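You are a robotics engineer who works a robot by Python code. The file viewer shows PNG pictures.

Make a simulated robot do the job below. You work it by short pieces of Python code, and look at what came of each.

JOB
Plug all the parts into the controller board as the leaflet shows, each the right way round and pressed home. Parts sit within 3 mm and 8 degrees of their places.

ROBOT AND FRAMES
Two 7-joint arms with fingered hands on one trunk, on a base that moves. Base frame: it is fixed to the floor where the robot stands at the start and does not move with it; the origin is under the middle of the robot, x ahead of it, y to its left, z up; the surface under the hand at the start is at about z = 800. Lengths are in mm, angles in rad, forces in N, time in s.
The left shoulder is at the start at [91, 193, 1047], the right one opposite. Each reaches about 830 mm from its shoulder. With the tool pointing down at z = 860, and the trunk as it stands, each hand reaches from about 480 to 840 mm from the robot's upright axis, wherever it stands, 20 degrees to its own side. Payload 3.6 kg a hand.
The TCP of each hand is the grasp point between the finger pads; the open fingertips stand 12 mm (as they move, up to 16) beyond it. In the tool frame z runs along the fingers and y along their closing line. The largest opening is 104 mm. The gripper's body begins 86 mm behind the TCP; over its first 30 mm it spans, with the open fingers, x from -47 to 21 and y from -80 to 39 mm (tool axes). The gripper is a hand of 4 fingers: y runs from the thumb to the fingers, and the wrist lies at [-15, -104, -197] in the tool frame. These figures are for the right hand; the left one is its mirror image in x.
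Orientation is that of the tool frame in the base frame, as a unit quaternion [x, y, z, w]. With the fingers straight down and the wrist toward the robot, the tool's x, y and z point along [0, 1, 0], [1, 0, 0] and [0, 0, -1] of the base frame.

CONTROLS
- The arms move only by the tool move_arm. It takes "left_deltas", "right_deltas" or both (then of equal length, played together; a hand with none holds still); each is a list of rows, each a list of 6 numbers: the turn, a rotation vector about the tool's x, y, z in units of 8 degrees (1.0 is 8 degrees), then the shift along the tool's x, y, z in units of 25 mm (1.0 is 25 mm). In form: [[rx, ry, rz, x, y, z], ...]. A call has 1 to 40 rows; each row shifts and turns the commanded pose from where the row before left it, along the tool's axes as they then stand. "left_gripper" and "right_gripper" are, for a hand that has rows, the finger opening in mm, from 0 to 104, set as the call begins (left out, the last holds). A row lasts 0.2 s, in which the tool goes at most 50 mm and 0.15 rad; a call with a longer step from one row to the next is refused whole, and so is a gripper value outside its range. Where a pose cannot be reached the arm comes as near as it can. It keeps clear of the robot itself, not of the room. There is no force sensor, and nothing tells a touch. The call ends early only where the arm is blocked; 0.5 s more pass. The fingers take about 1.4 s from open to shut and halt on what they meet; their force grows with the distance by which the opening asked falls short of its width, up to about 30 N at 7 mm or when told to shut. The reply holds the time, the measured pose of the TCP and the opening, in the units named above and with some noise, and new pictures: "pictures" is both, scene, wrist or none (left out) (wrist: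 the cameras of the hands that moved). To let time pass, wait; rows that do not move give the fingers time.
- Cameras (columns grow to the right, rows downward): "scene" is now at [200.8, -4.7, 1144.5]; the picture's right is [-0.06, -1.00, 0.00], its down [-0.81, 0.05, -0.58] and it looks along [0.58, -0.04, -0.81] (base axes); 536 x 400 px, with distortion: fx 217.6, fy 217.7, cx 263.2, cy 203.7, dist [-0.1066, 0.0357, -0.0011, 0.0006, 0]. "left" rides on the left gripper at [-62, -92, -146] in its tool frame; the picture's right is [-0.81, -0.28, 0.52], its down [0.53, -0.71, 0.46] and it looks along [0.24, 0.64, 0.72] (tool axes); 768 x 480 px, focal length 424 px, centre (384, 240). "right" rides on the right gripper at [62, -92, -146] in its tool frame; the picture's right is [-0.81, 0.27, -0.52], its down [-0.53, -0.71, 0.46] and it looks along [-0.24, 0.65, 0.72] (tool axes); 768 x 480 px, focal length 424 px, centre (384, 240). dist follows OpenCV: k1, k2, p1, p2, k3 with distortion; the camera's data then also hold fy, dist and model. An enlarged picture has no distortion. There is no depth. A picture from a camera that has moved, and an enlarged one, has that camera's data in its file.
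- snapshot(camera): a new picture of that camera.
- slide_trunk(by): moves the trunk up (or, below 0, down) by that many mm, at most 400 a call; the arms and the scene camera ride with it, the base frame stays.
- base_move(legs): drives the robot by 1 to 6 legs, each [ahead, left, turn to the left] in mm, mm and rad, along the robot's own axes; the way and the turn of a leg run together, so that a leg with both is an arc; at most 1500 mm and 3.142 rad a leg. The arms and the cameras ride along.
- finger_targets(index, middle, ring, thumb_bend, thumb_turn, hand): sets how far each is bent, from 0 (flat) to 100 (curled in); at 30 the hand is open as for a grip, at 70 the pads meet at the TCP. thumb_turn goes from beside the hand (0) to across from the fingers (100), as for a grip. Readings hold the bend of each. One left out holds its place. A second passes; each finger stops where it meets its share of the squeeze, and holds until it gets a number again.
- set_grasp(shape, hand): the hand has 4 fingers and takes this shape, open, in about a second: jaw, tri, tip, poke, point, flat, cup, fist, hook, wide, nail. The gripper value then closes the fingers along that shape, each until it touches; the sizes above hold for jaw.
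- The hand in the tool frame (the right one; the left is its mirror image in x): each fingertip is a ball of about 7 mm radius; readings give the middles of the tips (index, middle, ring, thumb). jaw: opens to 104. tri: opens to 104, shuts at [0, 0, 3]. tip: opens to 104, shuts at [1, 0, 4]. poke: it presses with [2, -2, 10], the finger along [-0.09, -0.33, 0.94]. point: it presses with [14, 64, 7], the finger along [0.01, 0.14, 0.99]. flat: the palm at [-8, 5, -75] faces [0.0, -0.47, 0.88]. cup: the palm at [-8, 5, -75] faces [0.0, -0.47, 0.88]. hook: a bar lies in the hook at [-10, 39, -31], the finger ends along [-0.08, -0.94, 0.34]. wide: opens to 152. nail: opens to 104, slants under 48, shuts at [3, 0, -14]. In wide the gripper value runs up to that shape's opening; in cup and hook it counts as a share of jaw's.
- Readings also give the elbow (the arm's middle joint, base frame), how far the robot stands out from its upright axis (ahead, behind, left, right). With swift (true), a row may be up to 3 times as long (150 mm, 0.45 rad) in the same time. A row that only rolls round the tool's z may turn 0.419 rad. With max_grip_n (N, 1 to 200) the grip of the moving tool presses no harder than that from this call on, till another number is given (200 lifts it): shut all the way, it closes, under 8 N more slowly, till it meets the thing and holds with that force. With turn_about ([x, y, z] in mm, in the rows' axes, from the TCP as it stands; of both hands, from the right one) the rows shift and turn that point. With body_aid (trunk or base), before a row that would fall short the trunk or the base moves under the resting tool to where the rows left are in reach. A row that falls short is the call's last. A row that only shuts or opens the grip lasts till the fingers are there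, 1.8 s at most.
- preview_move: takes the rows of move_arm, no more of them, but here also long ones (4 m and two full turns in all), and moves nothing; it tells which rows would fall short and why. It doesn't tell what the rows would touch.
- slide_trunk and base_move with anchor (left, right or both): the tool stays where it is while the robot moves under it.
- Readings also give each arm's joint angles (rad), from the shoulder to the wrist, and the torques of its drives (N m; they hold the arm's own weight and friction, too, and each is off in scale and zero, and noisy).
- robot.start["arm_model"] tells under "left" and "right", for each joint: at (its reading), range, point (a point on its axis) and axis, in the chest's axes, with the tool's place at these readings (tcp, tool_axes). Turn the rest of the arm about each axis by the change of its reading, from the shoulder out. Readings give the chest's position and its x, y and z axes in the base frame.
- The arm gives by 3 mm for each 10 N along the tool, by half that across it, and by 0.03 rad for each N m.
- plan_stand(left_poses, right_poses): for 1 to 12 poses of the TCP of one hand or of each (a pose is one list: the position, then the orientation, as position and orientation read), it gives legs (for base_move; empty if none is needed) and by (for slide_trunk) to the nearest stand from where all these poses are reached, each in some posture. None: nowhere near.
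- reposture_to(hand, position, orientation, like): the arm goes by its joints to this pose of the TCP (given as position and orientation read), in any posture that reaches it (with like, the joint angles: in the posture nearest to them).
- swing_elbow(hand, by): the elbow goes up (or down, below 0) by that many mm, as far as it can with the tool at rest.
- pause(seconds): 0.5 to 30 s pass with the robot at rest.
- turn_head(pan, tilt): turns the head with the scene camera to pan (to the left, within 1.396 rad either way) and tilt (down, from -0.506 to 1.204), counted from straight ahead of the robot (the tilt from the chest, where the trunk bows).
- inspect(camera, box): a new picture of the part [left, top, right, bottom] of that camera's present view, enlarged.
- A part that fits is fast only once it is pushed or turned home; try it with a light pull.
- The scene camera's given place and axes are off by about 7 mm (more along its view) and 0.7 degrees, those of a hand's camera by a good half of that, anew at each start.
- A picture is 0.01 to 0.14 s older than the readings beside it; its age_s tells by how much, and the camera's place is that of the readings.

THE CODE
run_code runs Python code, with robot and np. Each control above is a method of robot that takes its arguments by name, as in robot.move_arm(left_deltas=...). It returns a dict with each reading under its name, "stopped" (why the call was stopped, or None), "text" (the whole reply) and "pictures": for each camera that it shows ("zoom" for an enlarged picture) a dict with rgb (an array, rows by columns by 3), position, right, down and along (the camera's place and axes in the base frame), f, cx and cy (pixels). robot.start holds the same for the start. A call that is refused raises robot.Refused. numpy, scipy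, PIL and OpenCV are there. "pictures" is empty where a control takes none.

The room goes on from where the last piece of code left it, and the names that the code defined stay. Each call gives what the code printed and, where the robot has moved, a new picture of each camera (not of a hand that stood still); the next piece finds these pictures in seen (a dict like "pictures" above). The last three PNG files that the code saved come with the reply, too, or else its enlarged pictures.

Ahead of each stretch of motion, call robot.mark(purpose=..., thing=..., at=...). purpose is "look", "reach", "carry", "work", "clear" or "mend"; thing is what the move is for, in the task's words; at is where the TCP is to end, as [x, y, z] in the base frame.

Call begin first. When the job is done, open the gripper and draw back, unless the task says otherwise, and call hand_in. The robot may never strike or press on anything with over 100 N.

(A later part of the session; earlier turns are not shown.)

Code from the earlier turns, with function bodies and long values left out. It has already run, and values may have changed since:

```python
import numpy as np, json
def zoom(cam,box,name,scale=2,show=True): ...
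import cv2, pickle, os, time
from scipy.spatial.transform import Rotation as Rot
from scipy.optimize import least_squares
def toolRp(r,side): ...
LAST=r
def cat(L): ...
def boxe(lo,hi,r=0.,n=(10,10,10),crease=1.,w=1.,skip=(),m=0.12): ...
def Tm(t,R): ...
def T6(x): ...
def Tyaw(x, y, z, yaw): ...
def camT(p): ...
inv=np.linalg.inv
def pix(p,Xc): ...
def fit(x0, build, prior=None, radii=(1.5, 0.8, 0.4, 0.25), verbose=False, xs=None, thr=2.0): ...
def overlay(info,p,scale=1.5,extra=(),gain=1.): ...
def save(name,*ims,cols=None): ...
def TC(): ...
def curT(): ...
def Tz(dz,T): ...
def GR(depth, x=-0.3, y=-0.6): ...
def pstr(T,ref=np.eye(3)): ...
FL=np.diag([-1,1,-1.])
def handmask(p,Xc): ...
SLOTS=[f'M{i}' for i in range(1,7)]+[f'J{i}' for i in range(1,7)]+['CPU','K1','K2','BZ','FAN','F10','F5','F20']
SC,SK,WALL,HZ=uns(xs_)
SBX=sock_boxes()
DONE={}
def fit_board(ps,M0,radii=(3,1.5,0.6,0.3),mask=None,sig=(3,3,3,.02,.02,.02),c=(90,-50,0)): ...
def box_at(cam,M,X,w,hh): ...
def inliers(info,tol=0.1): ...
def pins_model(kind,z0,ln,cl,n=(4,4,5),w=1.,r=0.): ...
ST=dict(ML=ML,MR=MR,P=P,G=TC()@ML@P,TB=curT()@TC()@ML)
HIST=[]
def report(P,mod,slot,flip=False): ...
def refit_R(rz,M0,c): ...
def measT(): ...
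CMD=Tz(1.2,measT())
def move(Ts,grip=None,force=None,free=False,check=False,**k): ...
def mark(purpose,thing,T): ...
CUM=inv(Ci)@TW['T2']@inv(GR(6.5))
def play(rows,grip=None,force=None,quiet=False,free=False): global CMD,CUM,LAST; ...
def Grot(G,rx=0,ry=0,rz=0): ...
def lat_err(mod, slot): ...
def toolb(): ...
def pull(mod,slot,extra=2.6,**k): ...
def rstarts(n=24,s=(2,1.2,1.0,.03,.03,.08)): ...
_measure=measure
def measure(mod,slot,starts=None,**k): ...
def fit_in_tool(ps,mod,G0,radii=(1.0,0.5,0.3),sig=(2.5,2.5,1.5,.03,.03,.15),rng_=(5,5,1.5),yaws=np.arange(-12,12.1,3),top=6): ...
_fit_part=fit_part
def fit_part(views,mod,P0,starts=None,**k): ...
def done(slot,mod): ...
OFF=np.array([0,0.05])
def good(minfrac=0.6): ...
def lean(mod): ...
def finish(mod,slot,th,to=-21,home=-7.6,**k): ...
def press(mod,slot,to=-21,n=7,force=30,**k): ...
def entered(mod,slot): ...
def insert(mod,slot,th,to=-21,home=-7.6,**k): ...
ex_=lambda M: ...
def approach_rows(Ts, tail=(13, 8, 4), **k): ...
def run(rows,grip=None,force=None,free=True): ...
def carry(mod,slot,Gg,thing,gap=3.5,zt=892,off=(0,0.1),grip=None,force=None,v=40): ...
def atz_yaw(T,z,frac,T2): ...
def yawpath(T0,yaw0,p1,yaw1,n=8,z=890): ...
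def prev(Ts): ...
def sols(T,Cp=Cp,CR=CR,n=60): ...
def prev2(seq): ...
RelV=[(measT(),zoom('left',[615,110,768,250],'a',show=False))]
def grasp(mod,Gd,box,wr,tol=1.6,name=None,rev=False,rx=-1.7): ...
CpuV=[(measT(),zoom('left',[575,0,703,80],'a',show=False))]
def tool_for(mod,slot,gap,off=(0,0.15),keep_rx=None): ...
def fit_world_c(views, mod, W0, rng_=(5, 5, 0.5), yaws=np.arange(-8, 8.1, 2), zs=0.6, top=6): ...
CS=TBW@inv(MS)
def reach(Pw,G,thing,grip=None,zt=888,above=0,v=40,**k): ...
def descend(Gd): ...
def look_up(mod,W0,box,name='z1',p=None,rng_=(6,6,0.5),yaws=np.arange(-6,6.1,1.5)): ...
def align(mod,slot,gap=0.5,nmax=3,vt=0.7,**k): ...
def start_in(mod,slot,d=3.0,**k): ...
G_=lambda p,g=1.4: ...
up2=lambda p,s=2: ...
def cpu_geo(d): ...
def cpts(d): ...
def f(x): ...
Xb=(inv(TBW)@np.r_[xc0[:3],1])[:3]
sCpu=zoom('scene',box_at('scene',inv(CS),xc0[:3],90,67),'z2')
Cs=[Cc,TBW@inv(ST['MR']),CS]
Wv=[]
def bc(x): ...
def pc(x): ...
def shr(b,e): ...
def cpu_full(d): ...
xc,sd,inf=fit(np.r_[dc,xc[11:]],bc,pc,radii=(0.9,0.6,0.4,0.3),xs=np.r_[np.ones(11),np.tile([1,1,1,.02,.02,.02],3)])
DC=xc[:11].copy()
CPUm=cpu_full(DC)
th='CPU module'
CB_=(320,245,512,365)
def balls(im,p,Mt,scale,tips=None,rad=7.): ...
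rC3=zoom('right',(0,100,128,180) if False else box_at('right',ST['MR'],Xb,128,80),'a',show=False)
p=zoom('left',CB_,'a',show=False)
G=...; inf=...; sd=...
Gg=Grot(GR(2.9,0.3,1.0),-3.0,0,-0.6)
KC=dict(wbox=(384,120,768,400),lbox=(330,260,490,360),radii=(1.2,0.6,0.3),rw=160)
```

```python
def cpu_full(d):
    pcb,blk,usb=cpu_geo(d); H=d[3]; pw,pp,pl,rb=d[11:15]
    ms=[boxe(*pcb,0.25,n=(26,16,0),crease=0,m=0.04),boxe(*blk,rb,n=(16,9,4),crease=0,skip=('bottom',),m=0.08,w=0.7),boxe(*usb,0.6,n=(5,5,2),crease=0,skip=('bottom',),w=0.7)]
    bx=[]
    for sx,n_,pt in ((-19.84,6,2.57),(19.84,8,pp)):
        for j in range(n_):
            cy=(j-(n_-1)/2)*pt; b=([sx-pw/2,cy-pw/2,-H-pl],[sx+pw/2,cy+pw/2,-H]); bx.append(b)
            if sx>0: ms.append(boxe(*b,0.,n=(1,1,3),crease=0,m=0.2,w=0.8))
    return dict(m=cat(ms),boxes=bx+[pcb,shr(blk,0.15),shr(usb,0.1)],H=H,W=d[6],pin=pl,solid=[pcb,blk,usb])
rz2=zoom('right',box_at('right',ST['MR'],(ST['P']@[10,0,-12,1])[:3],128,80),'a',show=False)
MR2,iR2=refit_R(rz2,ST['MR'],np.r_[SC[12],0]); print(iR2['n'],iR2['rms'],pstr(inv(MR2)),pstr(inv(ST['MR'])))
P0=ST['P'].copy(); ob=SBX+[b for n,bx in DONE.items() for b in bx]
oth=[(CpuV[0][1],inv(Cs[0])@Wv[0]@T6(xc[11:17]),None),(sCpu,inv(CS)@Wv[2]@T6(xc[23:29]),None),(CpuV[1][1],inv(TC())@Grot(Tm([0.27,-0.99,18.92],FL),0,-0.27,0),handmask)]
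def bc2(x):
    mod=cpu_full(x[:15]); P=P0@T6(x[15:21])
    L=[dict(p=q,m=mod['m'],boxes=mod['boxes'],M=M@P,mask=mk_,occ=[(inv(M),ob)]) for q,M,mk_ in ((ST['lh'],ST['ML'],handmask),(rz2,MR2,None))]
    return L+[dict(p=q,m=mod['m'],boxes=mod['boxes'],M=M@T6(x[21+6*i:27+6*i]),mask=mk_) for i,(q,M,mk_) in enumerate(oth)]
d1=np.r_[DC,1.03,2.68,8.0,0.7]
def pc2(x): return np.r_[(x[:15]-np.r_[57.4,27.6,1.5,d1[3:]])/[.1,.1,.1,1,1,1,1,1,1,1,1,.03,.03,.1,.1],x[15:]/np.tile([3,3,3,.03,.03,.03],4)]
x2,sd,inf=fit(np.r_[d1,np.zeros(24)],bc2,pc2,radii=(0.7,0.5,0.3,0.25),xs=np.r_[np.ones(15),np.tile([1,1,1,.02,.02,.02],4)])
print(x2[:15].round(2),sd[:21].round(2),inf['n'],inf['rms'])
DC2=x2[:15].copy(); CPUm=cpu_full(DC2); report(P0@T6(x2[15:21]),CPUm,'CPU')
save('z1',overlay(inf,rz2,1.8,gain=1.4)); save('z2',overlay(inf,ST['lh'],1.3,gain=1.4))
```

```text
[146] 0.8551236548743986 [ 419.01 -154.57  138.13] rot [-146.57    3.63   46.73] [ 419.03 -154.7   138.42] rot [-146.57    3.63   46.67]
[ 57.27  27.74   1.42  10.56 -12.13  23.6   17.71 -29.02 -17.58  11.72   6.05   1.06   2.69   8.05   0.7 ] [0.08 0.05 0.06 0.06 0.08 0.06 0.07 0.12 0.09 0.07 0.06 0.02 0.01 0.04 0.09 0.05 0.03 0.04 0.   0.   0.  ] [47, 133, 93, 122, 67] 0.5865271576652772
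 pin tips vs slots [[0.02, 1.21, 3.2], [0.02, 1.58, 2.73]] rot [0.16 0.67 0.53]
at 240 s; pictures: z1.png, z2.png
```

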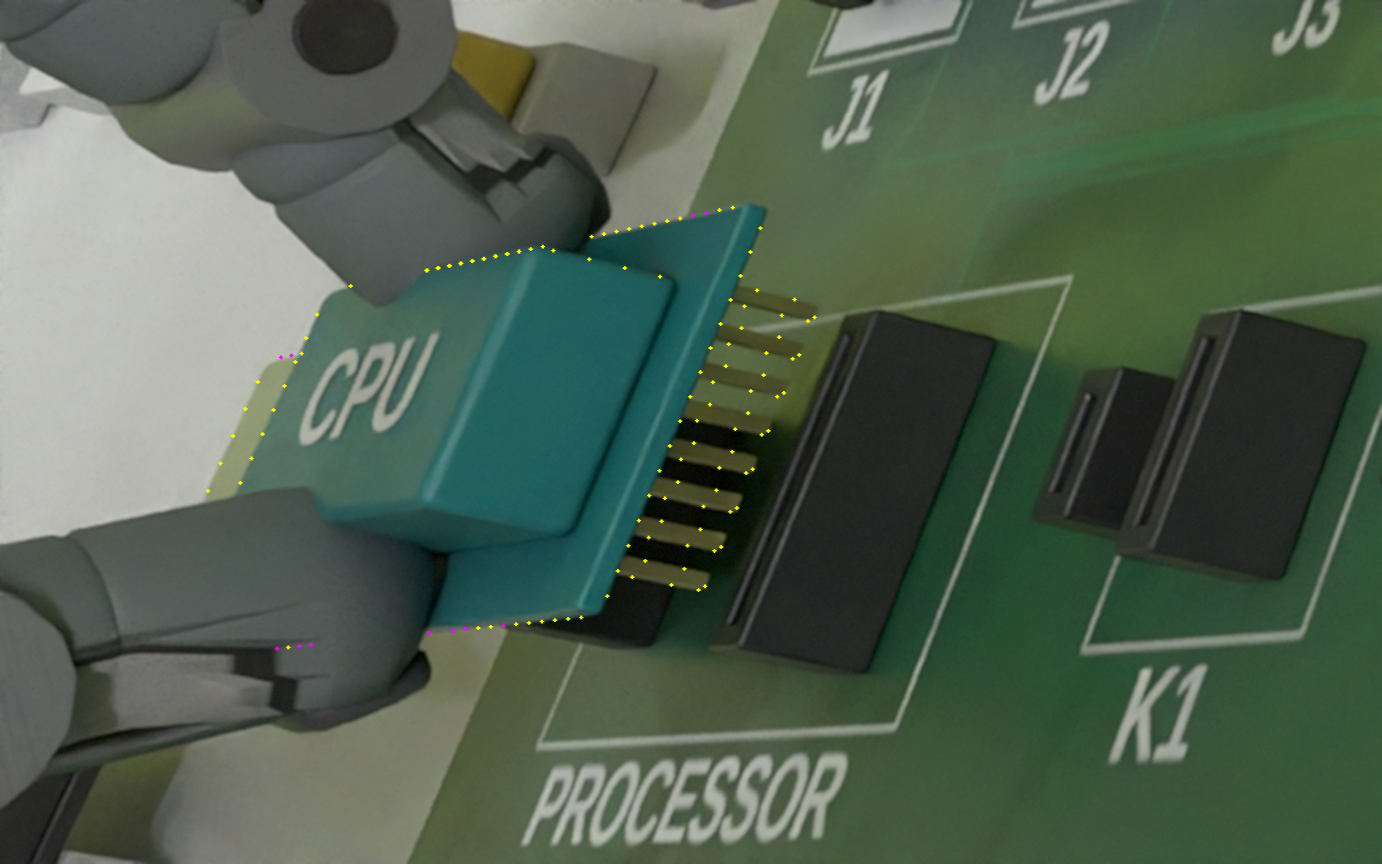

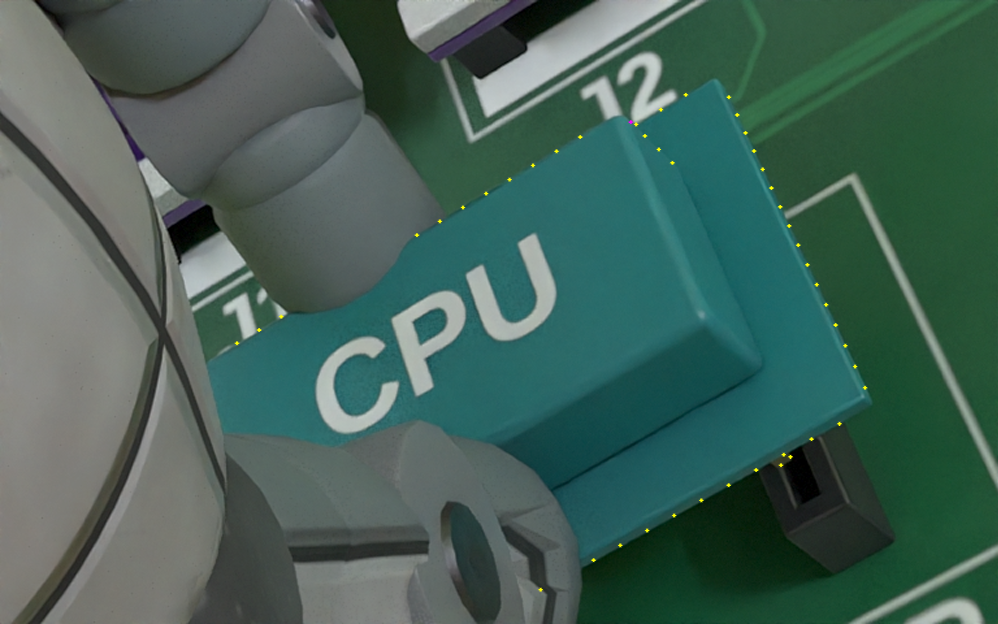

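```python
ST['P']=P0@T6(x2[15:21]); ST['G']=TC()@ST['ML']@ST['P']; ST['e']=report(ST['P'],CPUm,'CPU')
KC=dict(wbox=(384,120,768,460),lbox=(330,260,490,360),radii=(1.2,0.6,0.3),rw=144)
move([tool_for(CPUm,'CPU',0.7,OFF+[0,0.15])],v=3,w=0.07,ramp=1,nmin=2); e=measure(CPUm,'CPU',**KC)
```

```text
pin tips vs slots [[0.02, 1.21, 3.2], [0.02, 1.58, 2.73]] rot [0.16 0.67 0.53]
t 240.9 rows 2 stop None pos [ 431.9 -126.5  854.3] act-cmd [ 0.1 -0.  -0.8] [ 0.27  0.14 -0.2 ] w 13.6 tips [0.1, 13.8, 3.1] [-1.7, -12.3, 1.5] tq [13.0, 0.37, 6.03]
 L [493, 29] 0.56 R [199] 0.88 part [47, 136] 0.67 inl [127.8, 127.7, 98.7] | in tool [-0.15  0.69  0.72] rot [-3.1   1.51  0.95] | tool [  20.43 -104.06   28.04] rot [-2.72 -0.6   0.09]
 pin tips vs slots [[0.07, -0.57, 1.0], [0.06, 0.04, 0.38]] rot [-0.38  0.89  0.88]
at 241 s; pictures: scene, z1.png
```

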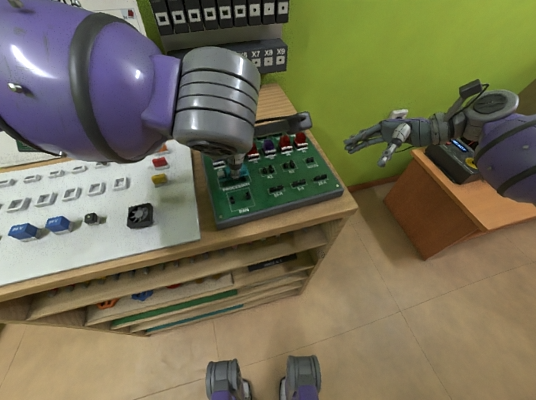

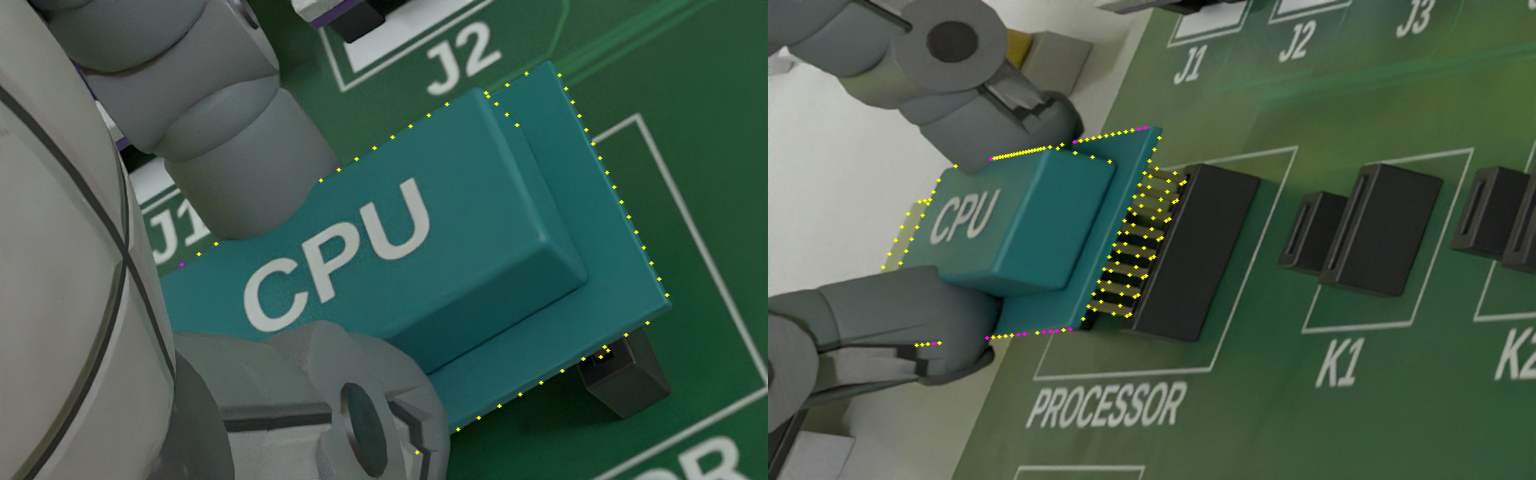

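```python
def fingmask(Mtool):
    # Mtool: tool -> camera ; drops points hidden behind the two fingertips
    ti,tt=np.array(LAST['left_fingertips'][0]),np.array(LAST['left_fingertips'][3])
    S=np.array([t+s*np.array(d) for t,d in ((ti,[0,0.45,-0.89]),(tt,[0,-0.3,-0.95])) for s in np.arange(0,40,3.)]); S=S@Mtool[:3,:3].T+Mtool[:3,3]
    def mk_(p,Xc):
        L=np.linalg.norm(Xc,axis=1); d=Xc/L[:,None]; t=np.minimum(d@S.T,L[:,None]); return np.linalg.norm(S[None]-t[...,None]*d[:,None],axis=2).min(1)>9.3
    return mk_
def both(a,b): return lambda p,X:a(p,X)&b(p,X)
def refit2(mod,slot,P0=None,starts=((0,)*6,),radii=(0.7,0.4,0.25),name='z1',views=None):
    Tb=inv(TC()@ST['ML']); V=views or [(ST['lh'],ST['ML'],both(handmask,fingmask(inv(TC())))),(ST['rz'],ST['MR'],fingmask(ST['MR']@Tb))]
    P,sd,inf=_fit_part(V,mod,ST['P'] if P0 is None else P0,starts,radii=radii)
    print(' part',inf['n'],round(inf['rms'],2),'inl',[float(a) for a in inf['scores'][:4]],'sd',sd[:3].round(2),np.degrees(sd[3:]).round(2),'| in tool',pstr(TC()@ST['ML']@P,FL)); e=report(P,mod,slot)
    return P,e,inf
Gprev=TC()@HIST[-2]['ML']@P0@T6(x2[15:21]); print(pstr(Gprev,FL))
Pp=inv(ST['ML'])@inv(TC())@Gprev; report(Pp,CPUm,'CPU')
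P,e,inf=refit2(CPUm,'CPU',Pp); P_,e_,inf_=refit2(CPUm,'CPU')
rz3=zoom('right',box_at('right',ST['MR'],(ST['P']@[10,0,-12,1])[:3],128,80),'a',show=False)
MR3,iR3=refit_R(rz3,ST['MR'],np.r_[SC[12],0]); print(iR3['n'],iR3['rms'],pstr(inv(MR3)),pstr(inv(ST['MR'])))
save('z1',overlay(inf,ST['rz'],1.8,gain=1.4)); save('z2',overlay(iR3,rz3,1.8,gain=1.4)); save('z3',overlay(ST['iL'],ST['lw'],1.6,gain=1.4))
```

```text
[0.02 0.72 0.85] rot [-2.72  0.55  0.1 ]
 pin tips vs slots [[0.2, -0.1, 0.55], [0.2, -0.1, 0.58]] rot [-0.   -0.05  0.  ]
 part [42, 106] 0.66 inl [107.3] sd [0.02 0.03 0.02] [0.09 0.05 0.08] | in tool [-0.15  0.68  0.72] rot [-3.14  1.51  1.01]
 pin tips vs slots [[0.07, -0.62, 1.0], [0.06, 0.03, 0.38]] rot [-0.43  0.89  0.94]
 part [42, 106] 0.66 inl [107.3] sd [0.02 0.03 0.02] [0.09 0.05 0.08] | in tool [-0.15  0.67  0.72] rot [-3.14  1.51  1.01]
 pin tips vs slots [[0.07, -0.62, 1.0], [0.06, 0.03, 0.38]] rot [-0.43  0.89  0.94]
[133] 0.8014944238720548 [ 419.16 -154.39  137.96] rot [-146.61    3.64   46.79] [ 419.13 -154.56  138.34] rot [-146.6     3.62   46.71]
at 241 s; pictures: z1.png, z2.png, z3.png
```

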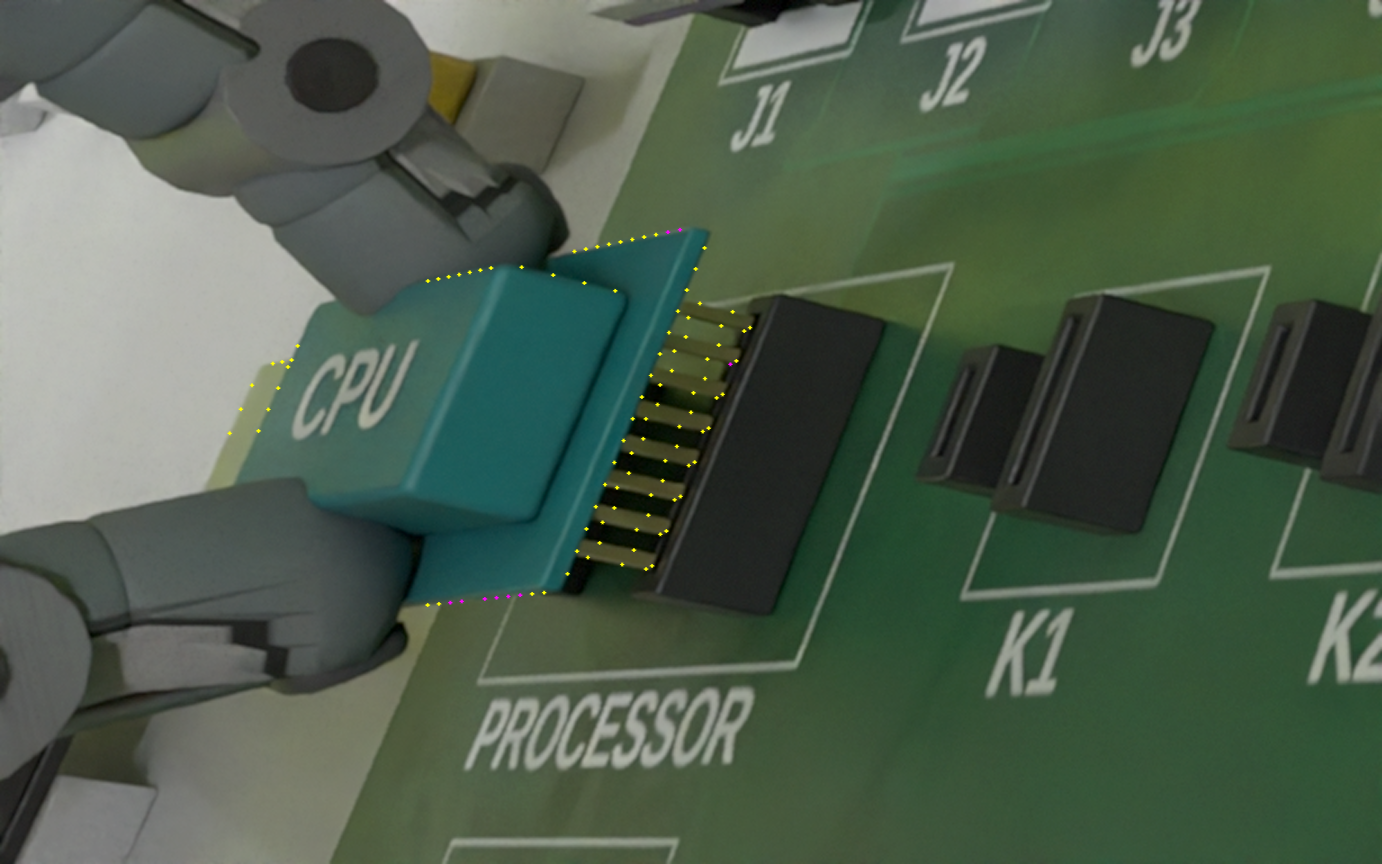

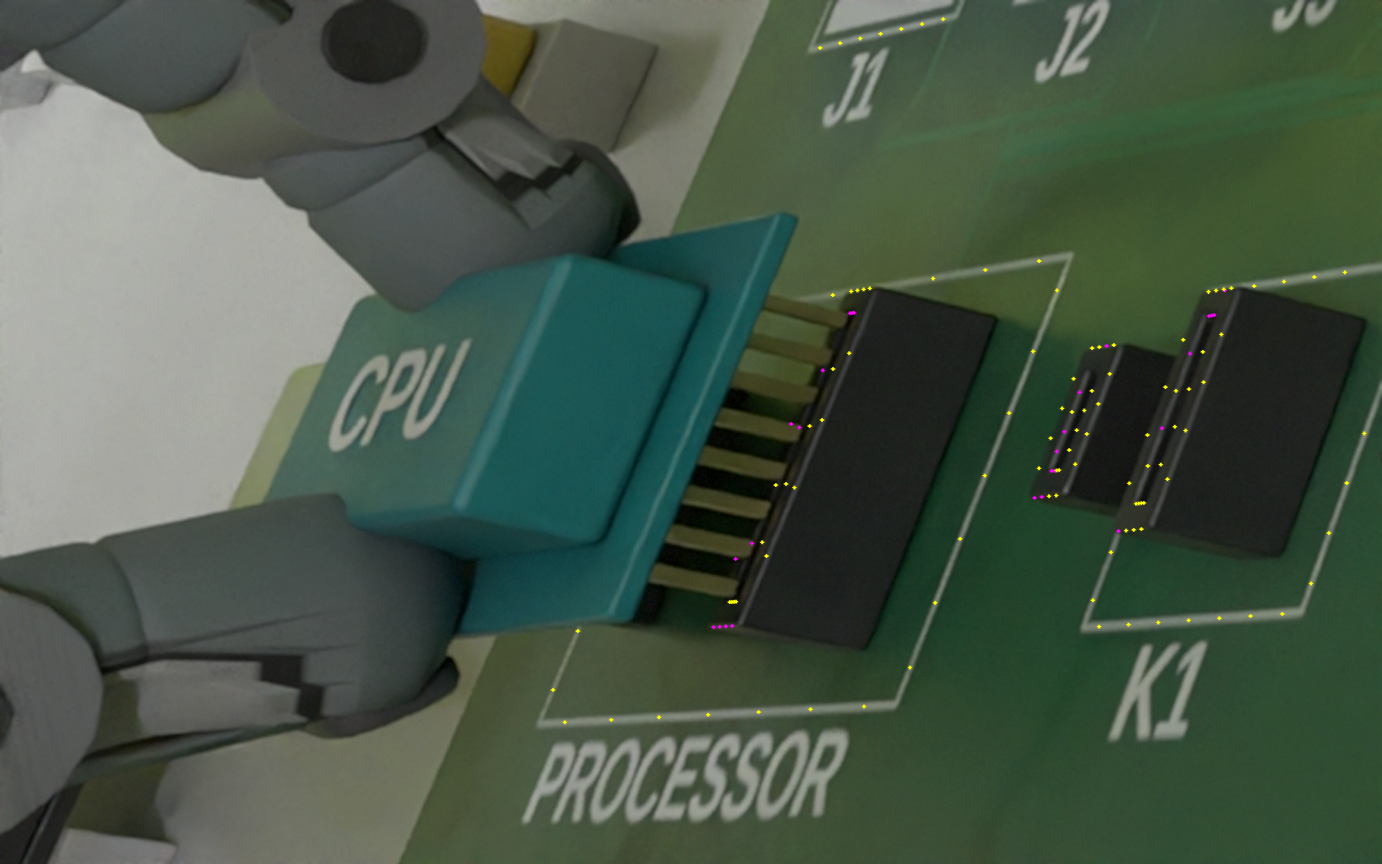

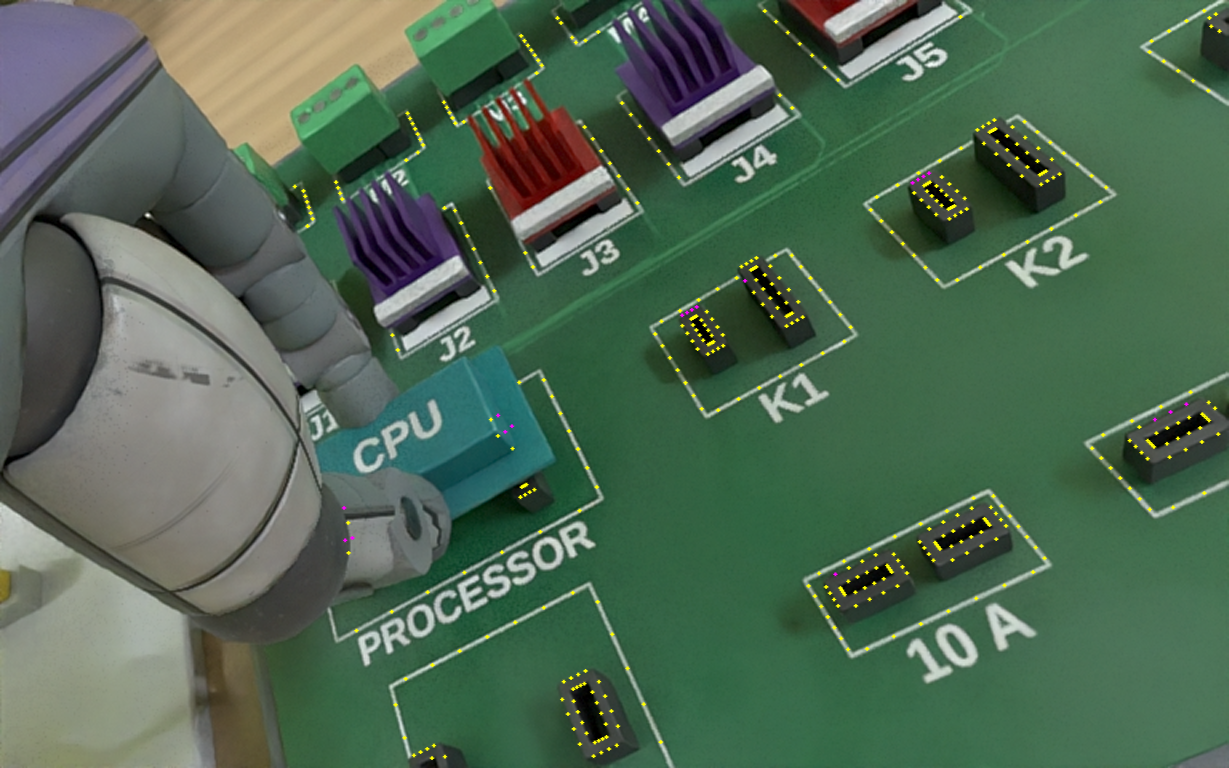

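```python
ML1=HIST[-2]['ML']; ML2=ST['ML']; lh=ST['lh']
def fitG(pairs,G0,mod=None,radii=(0.7,0.4,0.25)):
    mod=mod or CPUm
    def b(x):
        G=G0@T6(x); L=[dict(p=lh,m=mod['m'],boxes=mod['boxes'],M=inv(TC())@G,mask=both(handmask,fingmask(inv(TC()))),occ=[(inv(ML2),ob)])]
        for q,MR_,ML_ in pairs:
            Mt=MR_@inv(TC()@ML_); L.append(dict(p=q,m=mod['m'],boxes=mod['boxes'],M=Mt@G,mask=fingmask(Mt),occ=[(inv(MR_),ob)]))
        return L
    x,sd,inf=fit(np.zeros(6),b,lambda x:x/np.array([3,3,3,.1,.1,.1]),radii=radii,xs=np.array([1,1,1,.05,.05,.05]))
    G=G0@T6(x); print(pstr(G,FL),inf['n'],round(inf['rms'],2),round(inliers(inf),1)); report(inv(TC()@ML2)@G,mod,'CPU'); return G,inf
for G0 in (Gprev,ST['G']):
    for prs in ([(rz2,MR2,ML1)],[(rz3,MR3,ML2)],[(rz2,MR2,ML1),(rz3,MR3,ML2)]): G,inf=fitG(prs,G0)
ims=[]
for q,MR_,ML_ in ((rz2,MR2,ML1),(rz3,MR3,ML2)):
    ims.append(overlay(inf,q,3,gain=1.6)[300:1100,300:1500])
save('z1',*ims,cols=1)
```

```text
[-0.04  0.66  0.81] rot [-3.09  0.56  0.56] [42, 108] 0.64 111.3
 pin tips vs slots [[0.27, -0.44, 0.58], [0.27, -0.12, 0.61]] rot [-0.37 -0.05  0.47]
[-0.15  0.68  0.72] rot [-3.14  1.56  1.02] [42, 104] 0.63 106.6
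 pin tips vs slots [[0.06, -0.62, 1.01], [0.05, 0.04, 0.36]] rot [-0.42  0.94  0.95]
[-0.08  0.75  0.89] rot [-3.28  1.12  0.74] [42, 102, 102] 0.93 151.4
 pin tips vs slots [[0.13, -0.49, 0.7], [0.12, -0.03, 0.35]] rot [-0.56  0.51  0.66]
[-0.05  0.65  0.81] rot [-3.08  0.57  0.57] [42, 107] 0.61 111.3
 pin tips vs slots [[0.27, -0.45, 0.58], [0.27, -0.12, 0.61]] rot [-0.36 -0.04  0.48]
[-0.15  0.68  0.72] rot [-3.13  1.56  1.02] [42, 104] 0.63 106.5
 pin tips vs slots [[0.06, -0.61, 1.02], [0.05, 0.04, 0.36]] rot [-0.42  0.94  0.95]
[-0.08  0.75  0.88] rot [-3.28  1.13  0.74] [42, 102, 103] 0.94 151.2
 pin tips vs slots [[0.13, -0.48, 0.71], [0.12, -0.03, 0.35]] rot [-0.56  0.51  0.66]
at 241 s; pictures: z1.png
```

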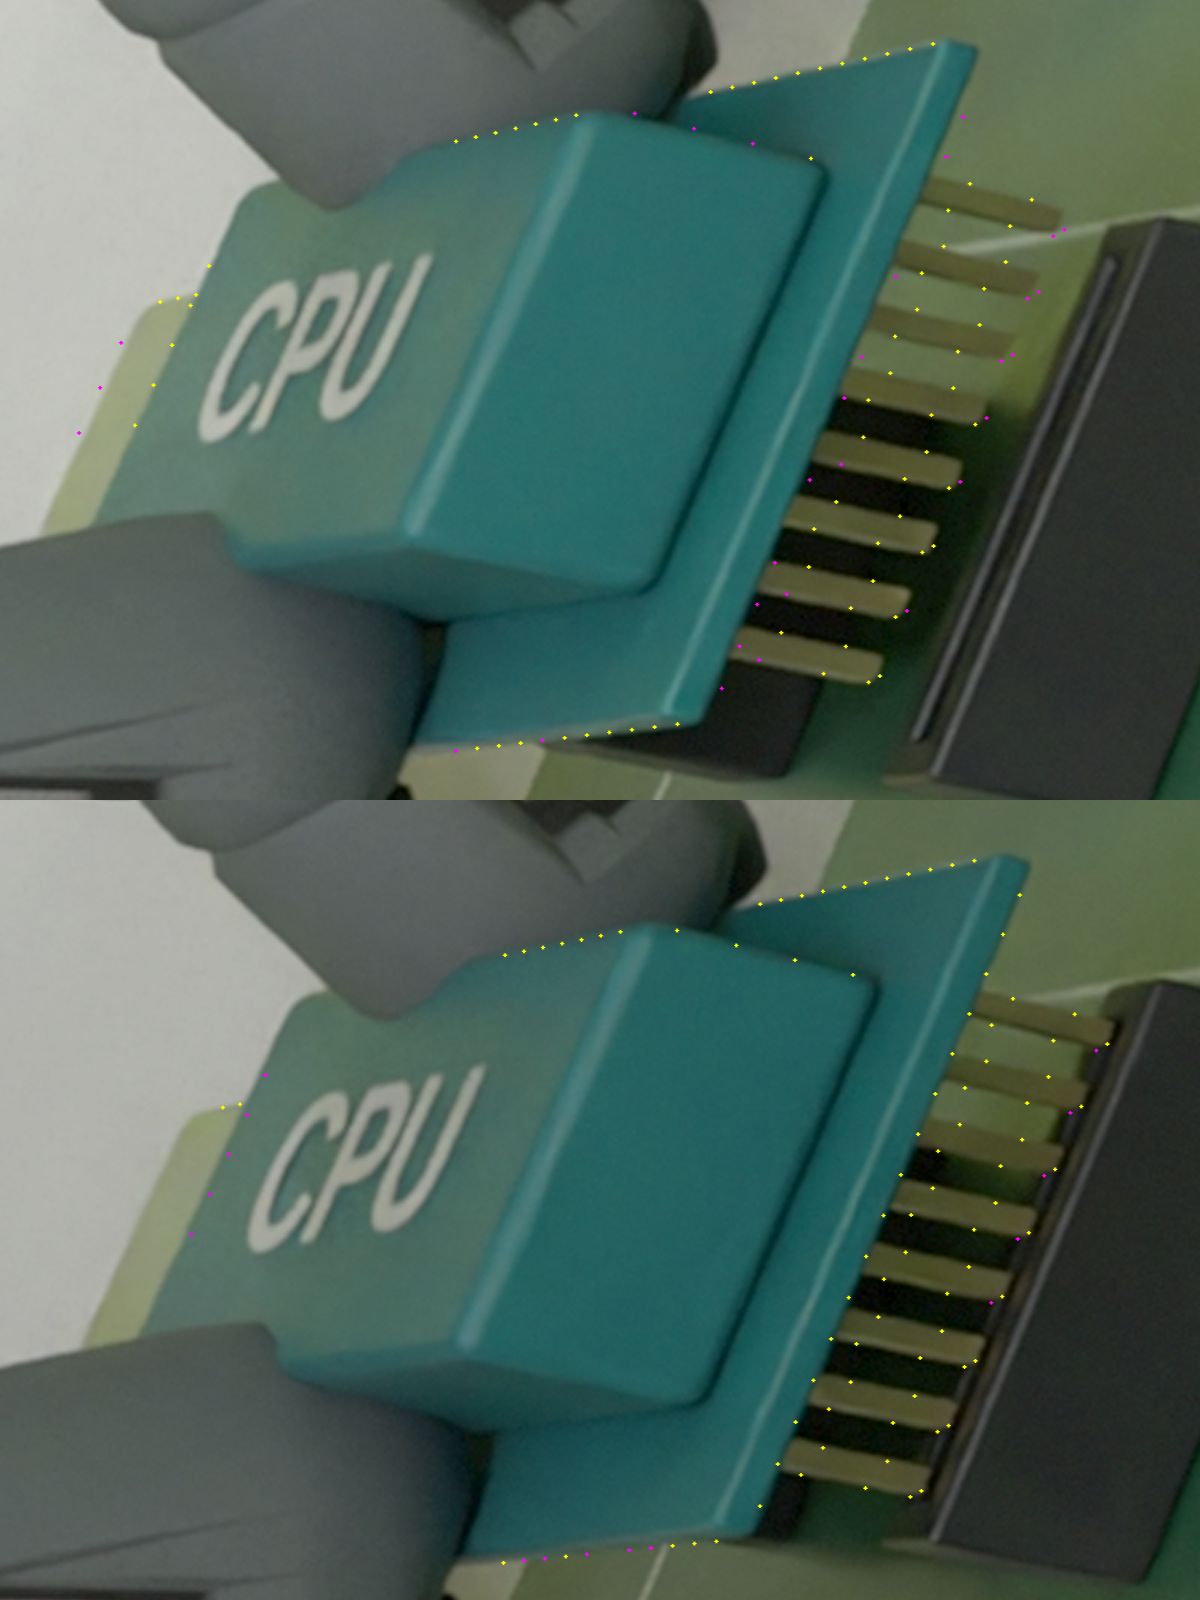

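```python
def _measure(mod,slot,starts=((0,0,0,0,0,0),),lbox=(330,280,458,360),wbox=(384,200,768,480),inhand=True,show=True,radii=(2.0,1.0,0.5,0.3),rw=128,name='z1',P0=None):
    lh=zoom('left',lbox,'a',show=False); lw=zoom('left',wbox,'a',show=False)
    cs=np.r_[SC[SLOTS.index(slot)],0]; mL=both(handmask,fingmask(inv(TC())))
    ML,sd,iL=fit_board([lw,lh],inv(measT()@TC())@ST['TB'],mask=mL)
    if P0 is None: P0=inv(ML)@inv(TC())@ST['G'] if inhand else ST['P']
    c=(P0@[0,0,-mod['H']/2-6,1])[:3]; rz=zoom('right',box_at('right',ST['MR'],c,rw,int(rw*0.625)),'a',show=False)
    MR,iR=refit_R(rz,ST['MR'],cs); ST['V']=[(lh,ML,mL),(rz,MR,fingmask(MR@inv(TC()@ML)))]
    P,sd,inf=fit_part(ST['V'],mod,P0,starts,radii=radii)
    ST.update(ML=ML,MR=MR,P=P,G=TC()@ML@P,TB=measT()@TC()@ML,lh=lh,lw=lw,rz=rz,iL=iL,iR=iR,inf=inf)
    HIST.append(dict(T=curT(),ML=ML,P=P,cam=camT(lh),rd=Tm(*toolRp(LAST,'left')[::-1]),slot=slot,cum=CUM.copy(),V=ST['V']))
    print(' L',iL['n'],round(iL['rms'],2),'R',iR['n'],round(iR['rms'],2),'part',inf['n'],round(inf['rms'],2),'inl',[float(a) for a in inf['scores'][:3]],'| in tool',pstr(ST['G'],FL),'| tool',pstr(inv(TC()@ML),FL))
    e=report(P,mod,slot); ST['e']=e
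    if show: save(name,overlay(inf,lh,1.0,gain=1.4),overlay(inf,rz,1.0,gain=1.4))
    return e
def refit(mod,slot,starts=None,name='z1',**k):
    P,sd,inf=fit_part(ST['V'],mod,ST['P'],starts or rstarts(),**k)
    ST.update(P=P,G=TC()@ST['ML']@P,inf=inf); HIST[-1]['P']=P
    print(' part',inf['n'],round(inf['rms'],2),'inl',[float(a) for a in inf['scores'][:4]],'| in tool',pstr(ST['G'],FL)); ST['e']=report(P,mod,slot)
    save(name,overlay(inf,ST['lh'],1.0,gain=1.4),overlay(inf,ST['rz'],1.0,gain=1.4))
def start_in2(mod,slot,d=3.0,frac=0.8,**k):
    # straighten (most of the way) in the first row, then straight down
    e=ST['e']; gp=e[:,2].mean(); ST['z0']=toolb()[2,3]-gp; ST['cz']=-d
    g0=max(0.85*gp,0.3); D=inv(CMD)@tool_for(mod,slot,g0,OFF); Rb=toolb()[:3,:3]
    r1=np.r_[np.degrees(Rot.from_matrix(D[:3,:3]).as_rotvec())/8,D[:3,3]/25]*frac
    dz=-gp-d-(Rb@r1[3:]*25)[2]
    play([r1.tolist()]+[np.r_[0,0,0,Rb.T@np.r_[0,0,dz*b]/25].tolist() for b in (0.45,0.55)]); return measure(mod,slot,**k)
KC['rw']=128
mark('work',th+' into PROCESSOR',Tz(-9,CMD)); e=start_in2(CPUm,'CPU',**KC); print(entered(CPUm,'CPU'),lat_err(CPUm,'CPU'))
```

```text
t 241.8 rows 3 stop None pos [ 432.  -126.2  852.8] act-cmd [-0.1  0.1  1.4] [-0.21 -0.14  0.07] w 13.6 tips [0.1, 13.8, 3.1] [-1.7, -12.3, 1.5] tq [11.51, -0.23, 4.9]
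 L [488, 25] 0.53 R [136] 0.79 part [37, 75] 0.73 inl [80.3, 75.7, 75.3] | in tool [-0.13  0.69  0.59] rot [-3.44  2.09  0.95] | tool [  20.26 -103.81   25.94] rot [-3.35 -1.69  0.53]
 pin tips vs slots [[0.05, -0.06, -1.12], [0.05, 0.23, -1.39]] rot [-0.1   0.39  0.43]
True 0.18968951707319093
at 242 s; pictures: scene, z1.png
```

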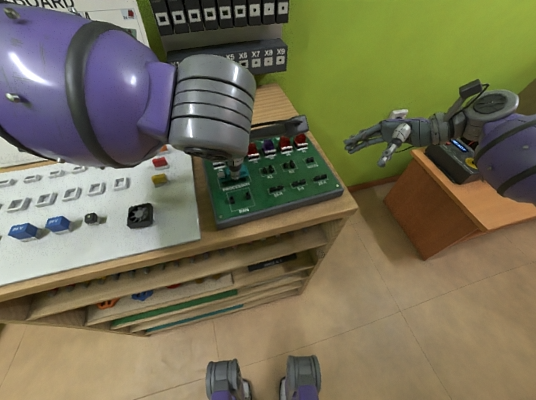

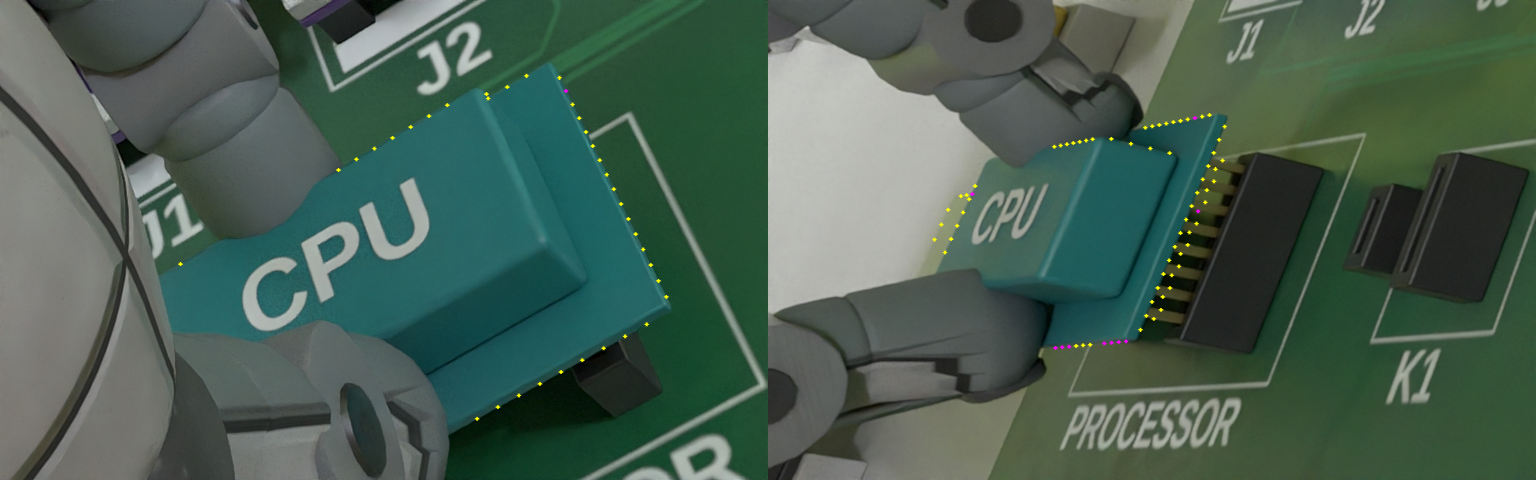

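```python
e=press(CPUm,'CPU',to=-21,force=24,**KC)
```

```text
t 243.5 rows 7 stop None pos [ 431.9 -126.2  846. ] act-cmd [-0.1 -0.1 12.5] [-0.67 -0.46  0.1 ] w 14.3 tips [0.1, 13.8, 3.1] [0.4, -11.6, 2.5] tq [3.34, -1.5, -1.55]
 L [464, 18] 0.58 R [105] 0.71 part [40, 59] 0.7 inl [73.5, 73.4, 73.1] | in tool [0.07 0.81 0.33] rot [-4.02  2.23  0.33] | tool [  20.44 -103.87   19.15] rot [-3.87 -2.05  0.49]
 pin tips vs slots [[0.09, 0.18, -7.73], [0.09, 0.07, -7.86]] rot [-0.15  0.18 -0.16]
 deflection 12.8
at 244 s; pictures: scene, left, z1.png
```

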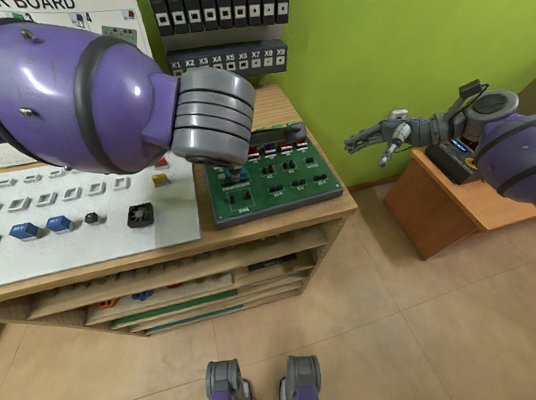

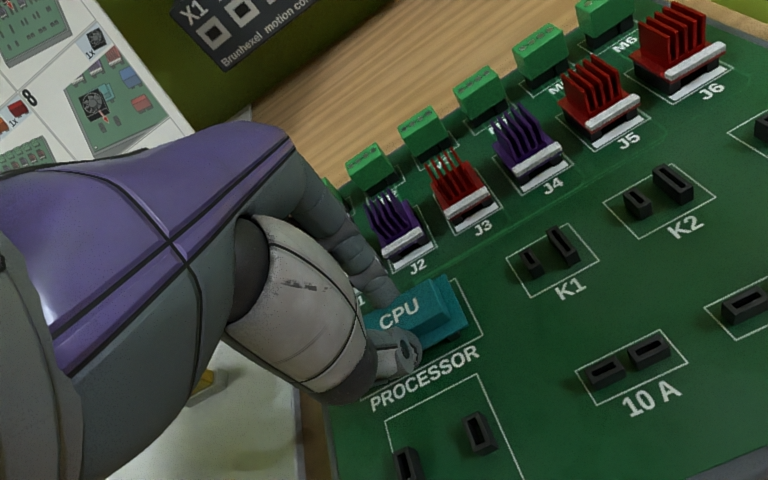

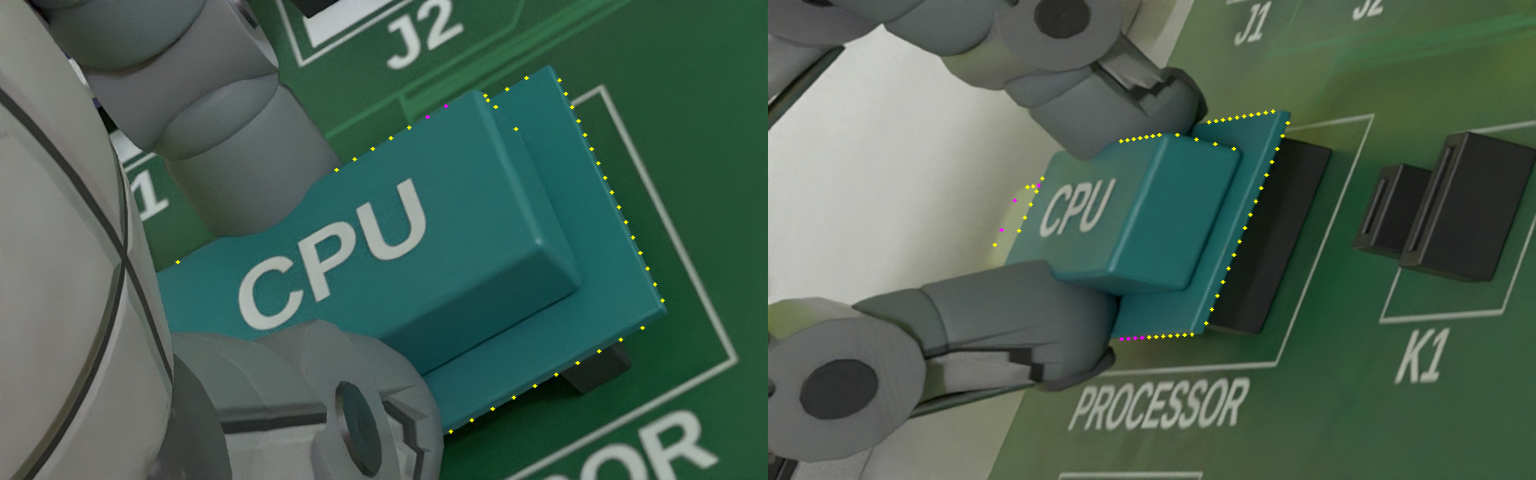

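```python
e=pull(CPUm,'CPU',**KC)
```

```text
t 244.5 rows 3 stop None pos [ 432.6 -126.5  846.3] act-cmd [ 0.4 -0.2 -2.5] [-0.07 -0.01  0.12] w 13.3 tips [0.1, 13.8, 3.1] [0.4, -11.6, 2.5] tq [14.5, 0.1, 7.31]
 L [460, 18] 0.51 R [115] 0.84 part [39, 60] 0.77 inl [72.0, 72.0, 71.8] | in tool [0.02 0.79 1.01] rot [-3.48  1.72  0.51] | tool [  20.35 -103.88   19.83] rot [-3.19 -1.57  0.55]
 pin tips vs slots [[0.08, 0.09, -7.75], [0.08, 0.06, -7.85]] rot [-0.29  0.15 -0.04]
 pull: deflection -1.9 part rose -0.0
at 245 s; pictures: scene, z1.png
```

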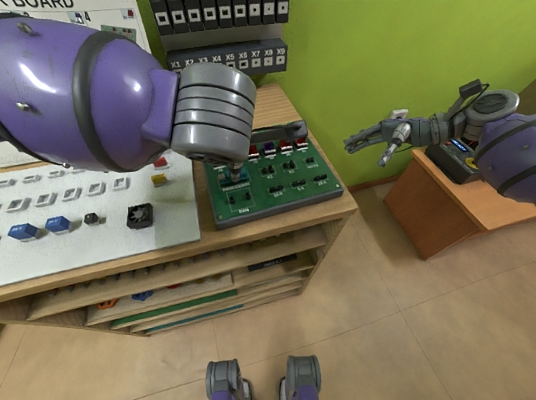

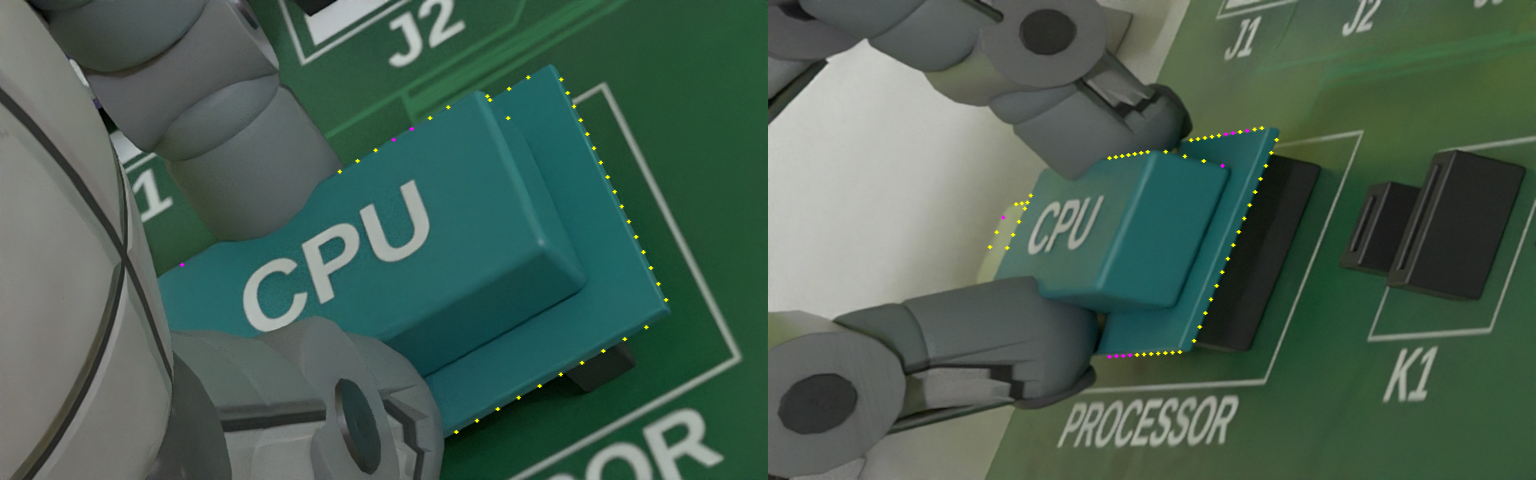

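```python
done('CPU',CPUm)
sK=zoom('scene',(0,185,110,267),'a',show=False); sFan=zoom('scene',(95,180,185,247),'a',show=False); sFu=zoom('scene',(115,130,205,197),'a',show=False)
save('z1',up2(sK,1.5),up2(sFan,1.5),up2(sFu,1.5),cols=2)
def rbox(d,kind,n=(12,10,8),pins=True,cl=0.33,crease=0):
    W,L,H,r=d[:4]; body=([-W/2,-L/2,-H],[W/2,L/2,0]); ms=[boxe(*body,r,n=n,crease=crease,m=0.06)]
    pm,pb=pins_model(kind,-H,8.0,cl,n=(3,3,4),w=0.8)
    return dict(m=cat(ms+(pm if pins else [])),boxes=pb+[shr(body,0.3*r)],H=H,W=L,pin=8.0,solid=[body])
T_,p_=RelV[0]
def bp(d): W,L,H=d; return np.array([[-W/2,L/2,0],[W/2,L/2,0],[W/2,-L/2,0],[-W/2,-L/2,0],[-W/2,-L/2,-H],[W/2,-L/2,-H],[-W/2,L/2,-H]])
uvs=np.array([(304,212),(520,42),(699,130),(462,310),(468,408),(682,253),(321,310)],float)
def f(x):
    M=inv(T_@TC())@Tyaw(*x[:4]); return np.r_[(pix(p_,bp(x[4:])@M[:3,:3].T+M[:3,3])-uvs).ravel()/2,(x[4:6]-[25.7,18.75])/.3,(x[2]-x[6]-817.5)/2]
s=least_squares(f,[519,256,838,-15,25.7,18.7,20]); print(s.x.round(2),np.sqrt(np.mean(s.fun**2))); xr0=s.x
```

```text
[519.2  256.44 834.96 -15.08  25.47  18.66  19.53] 0.8060274243147946
at 245 s; pictures: z1.png
```

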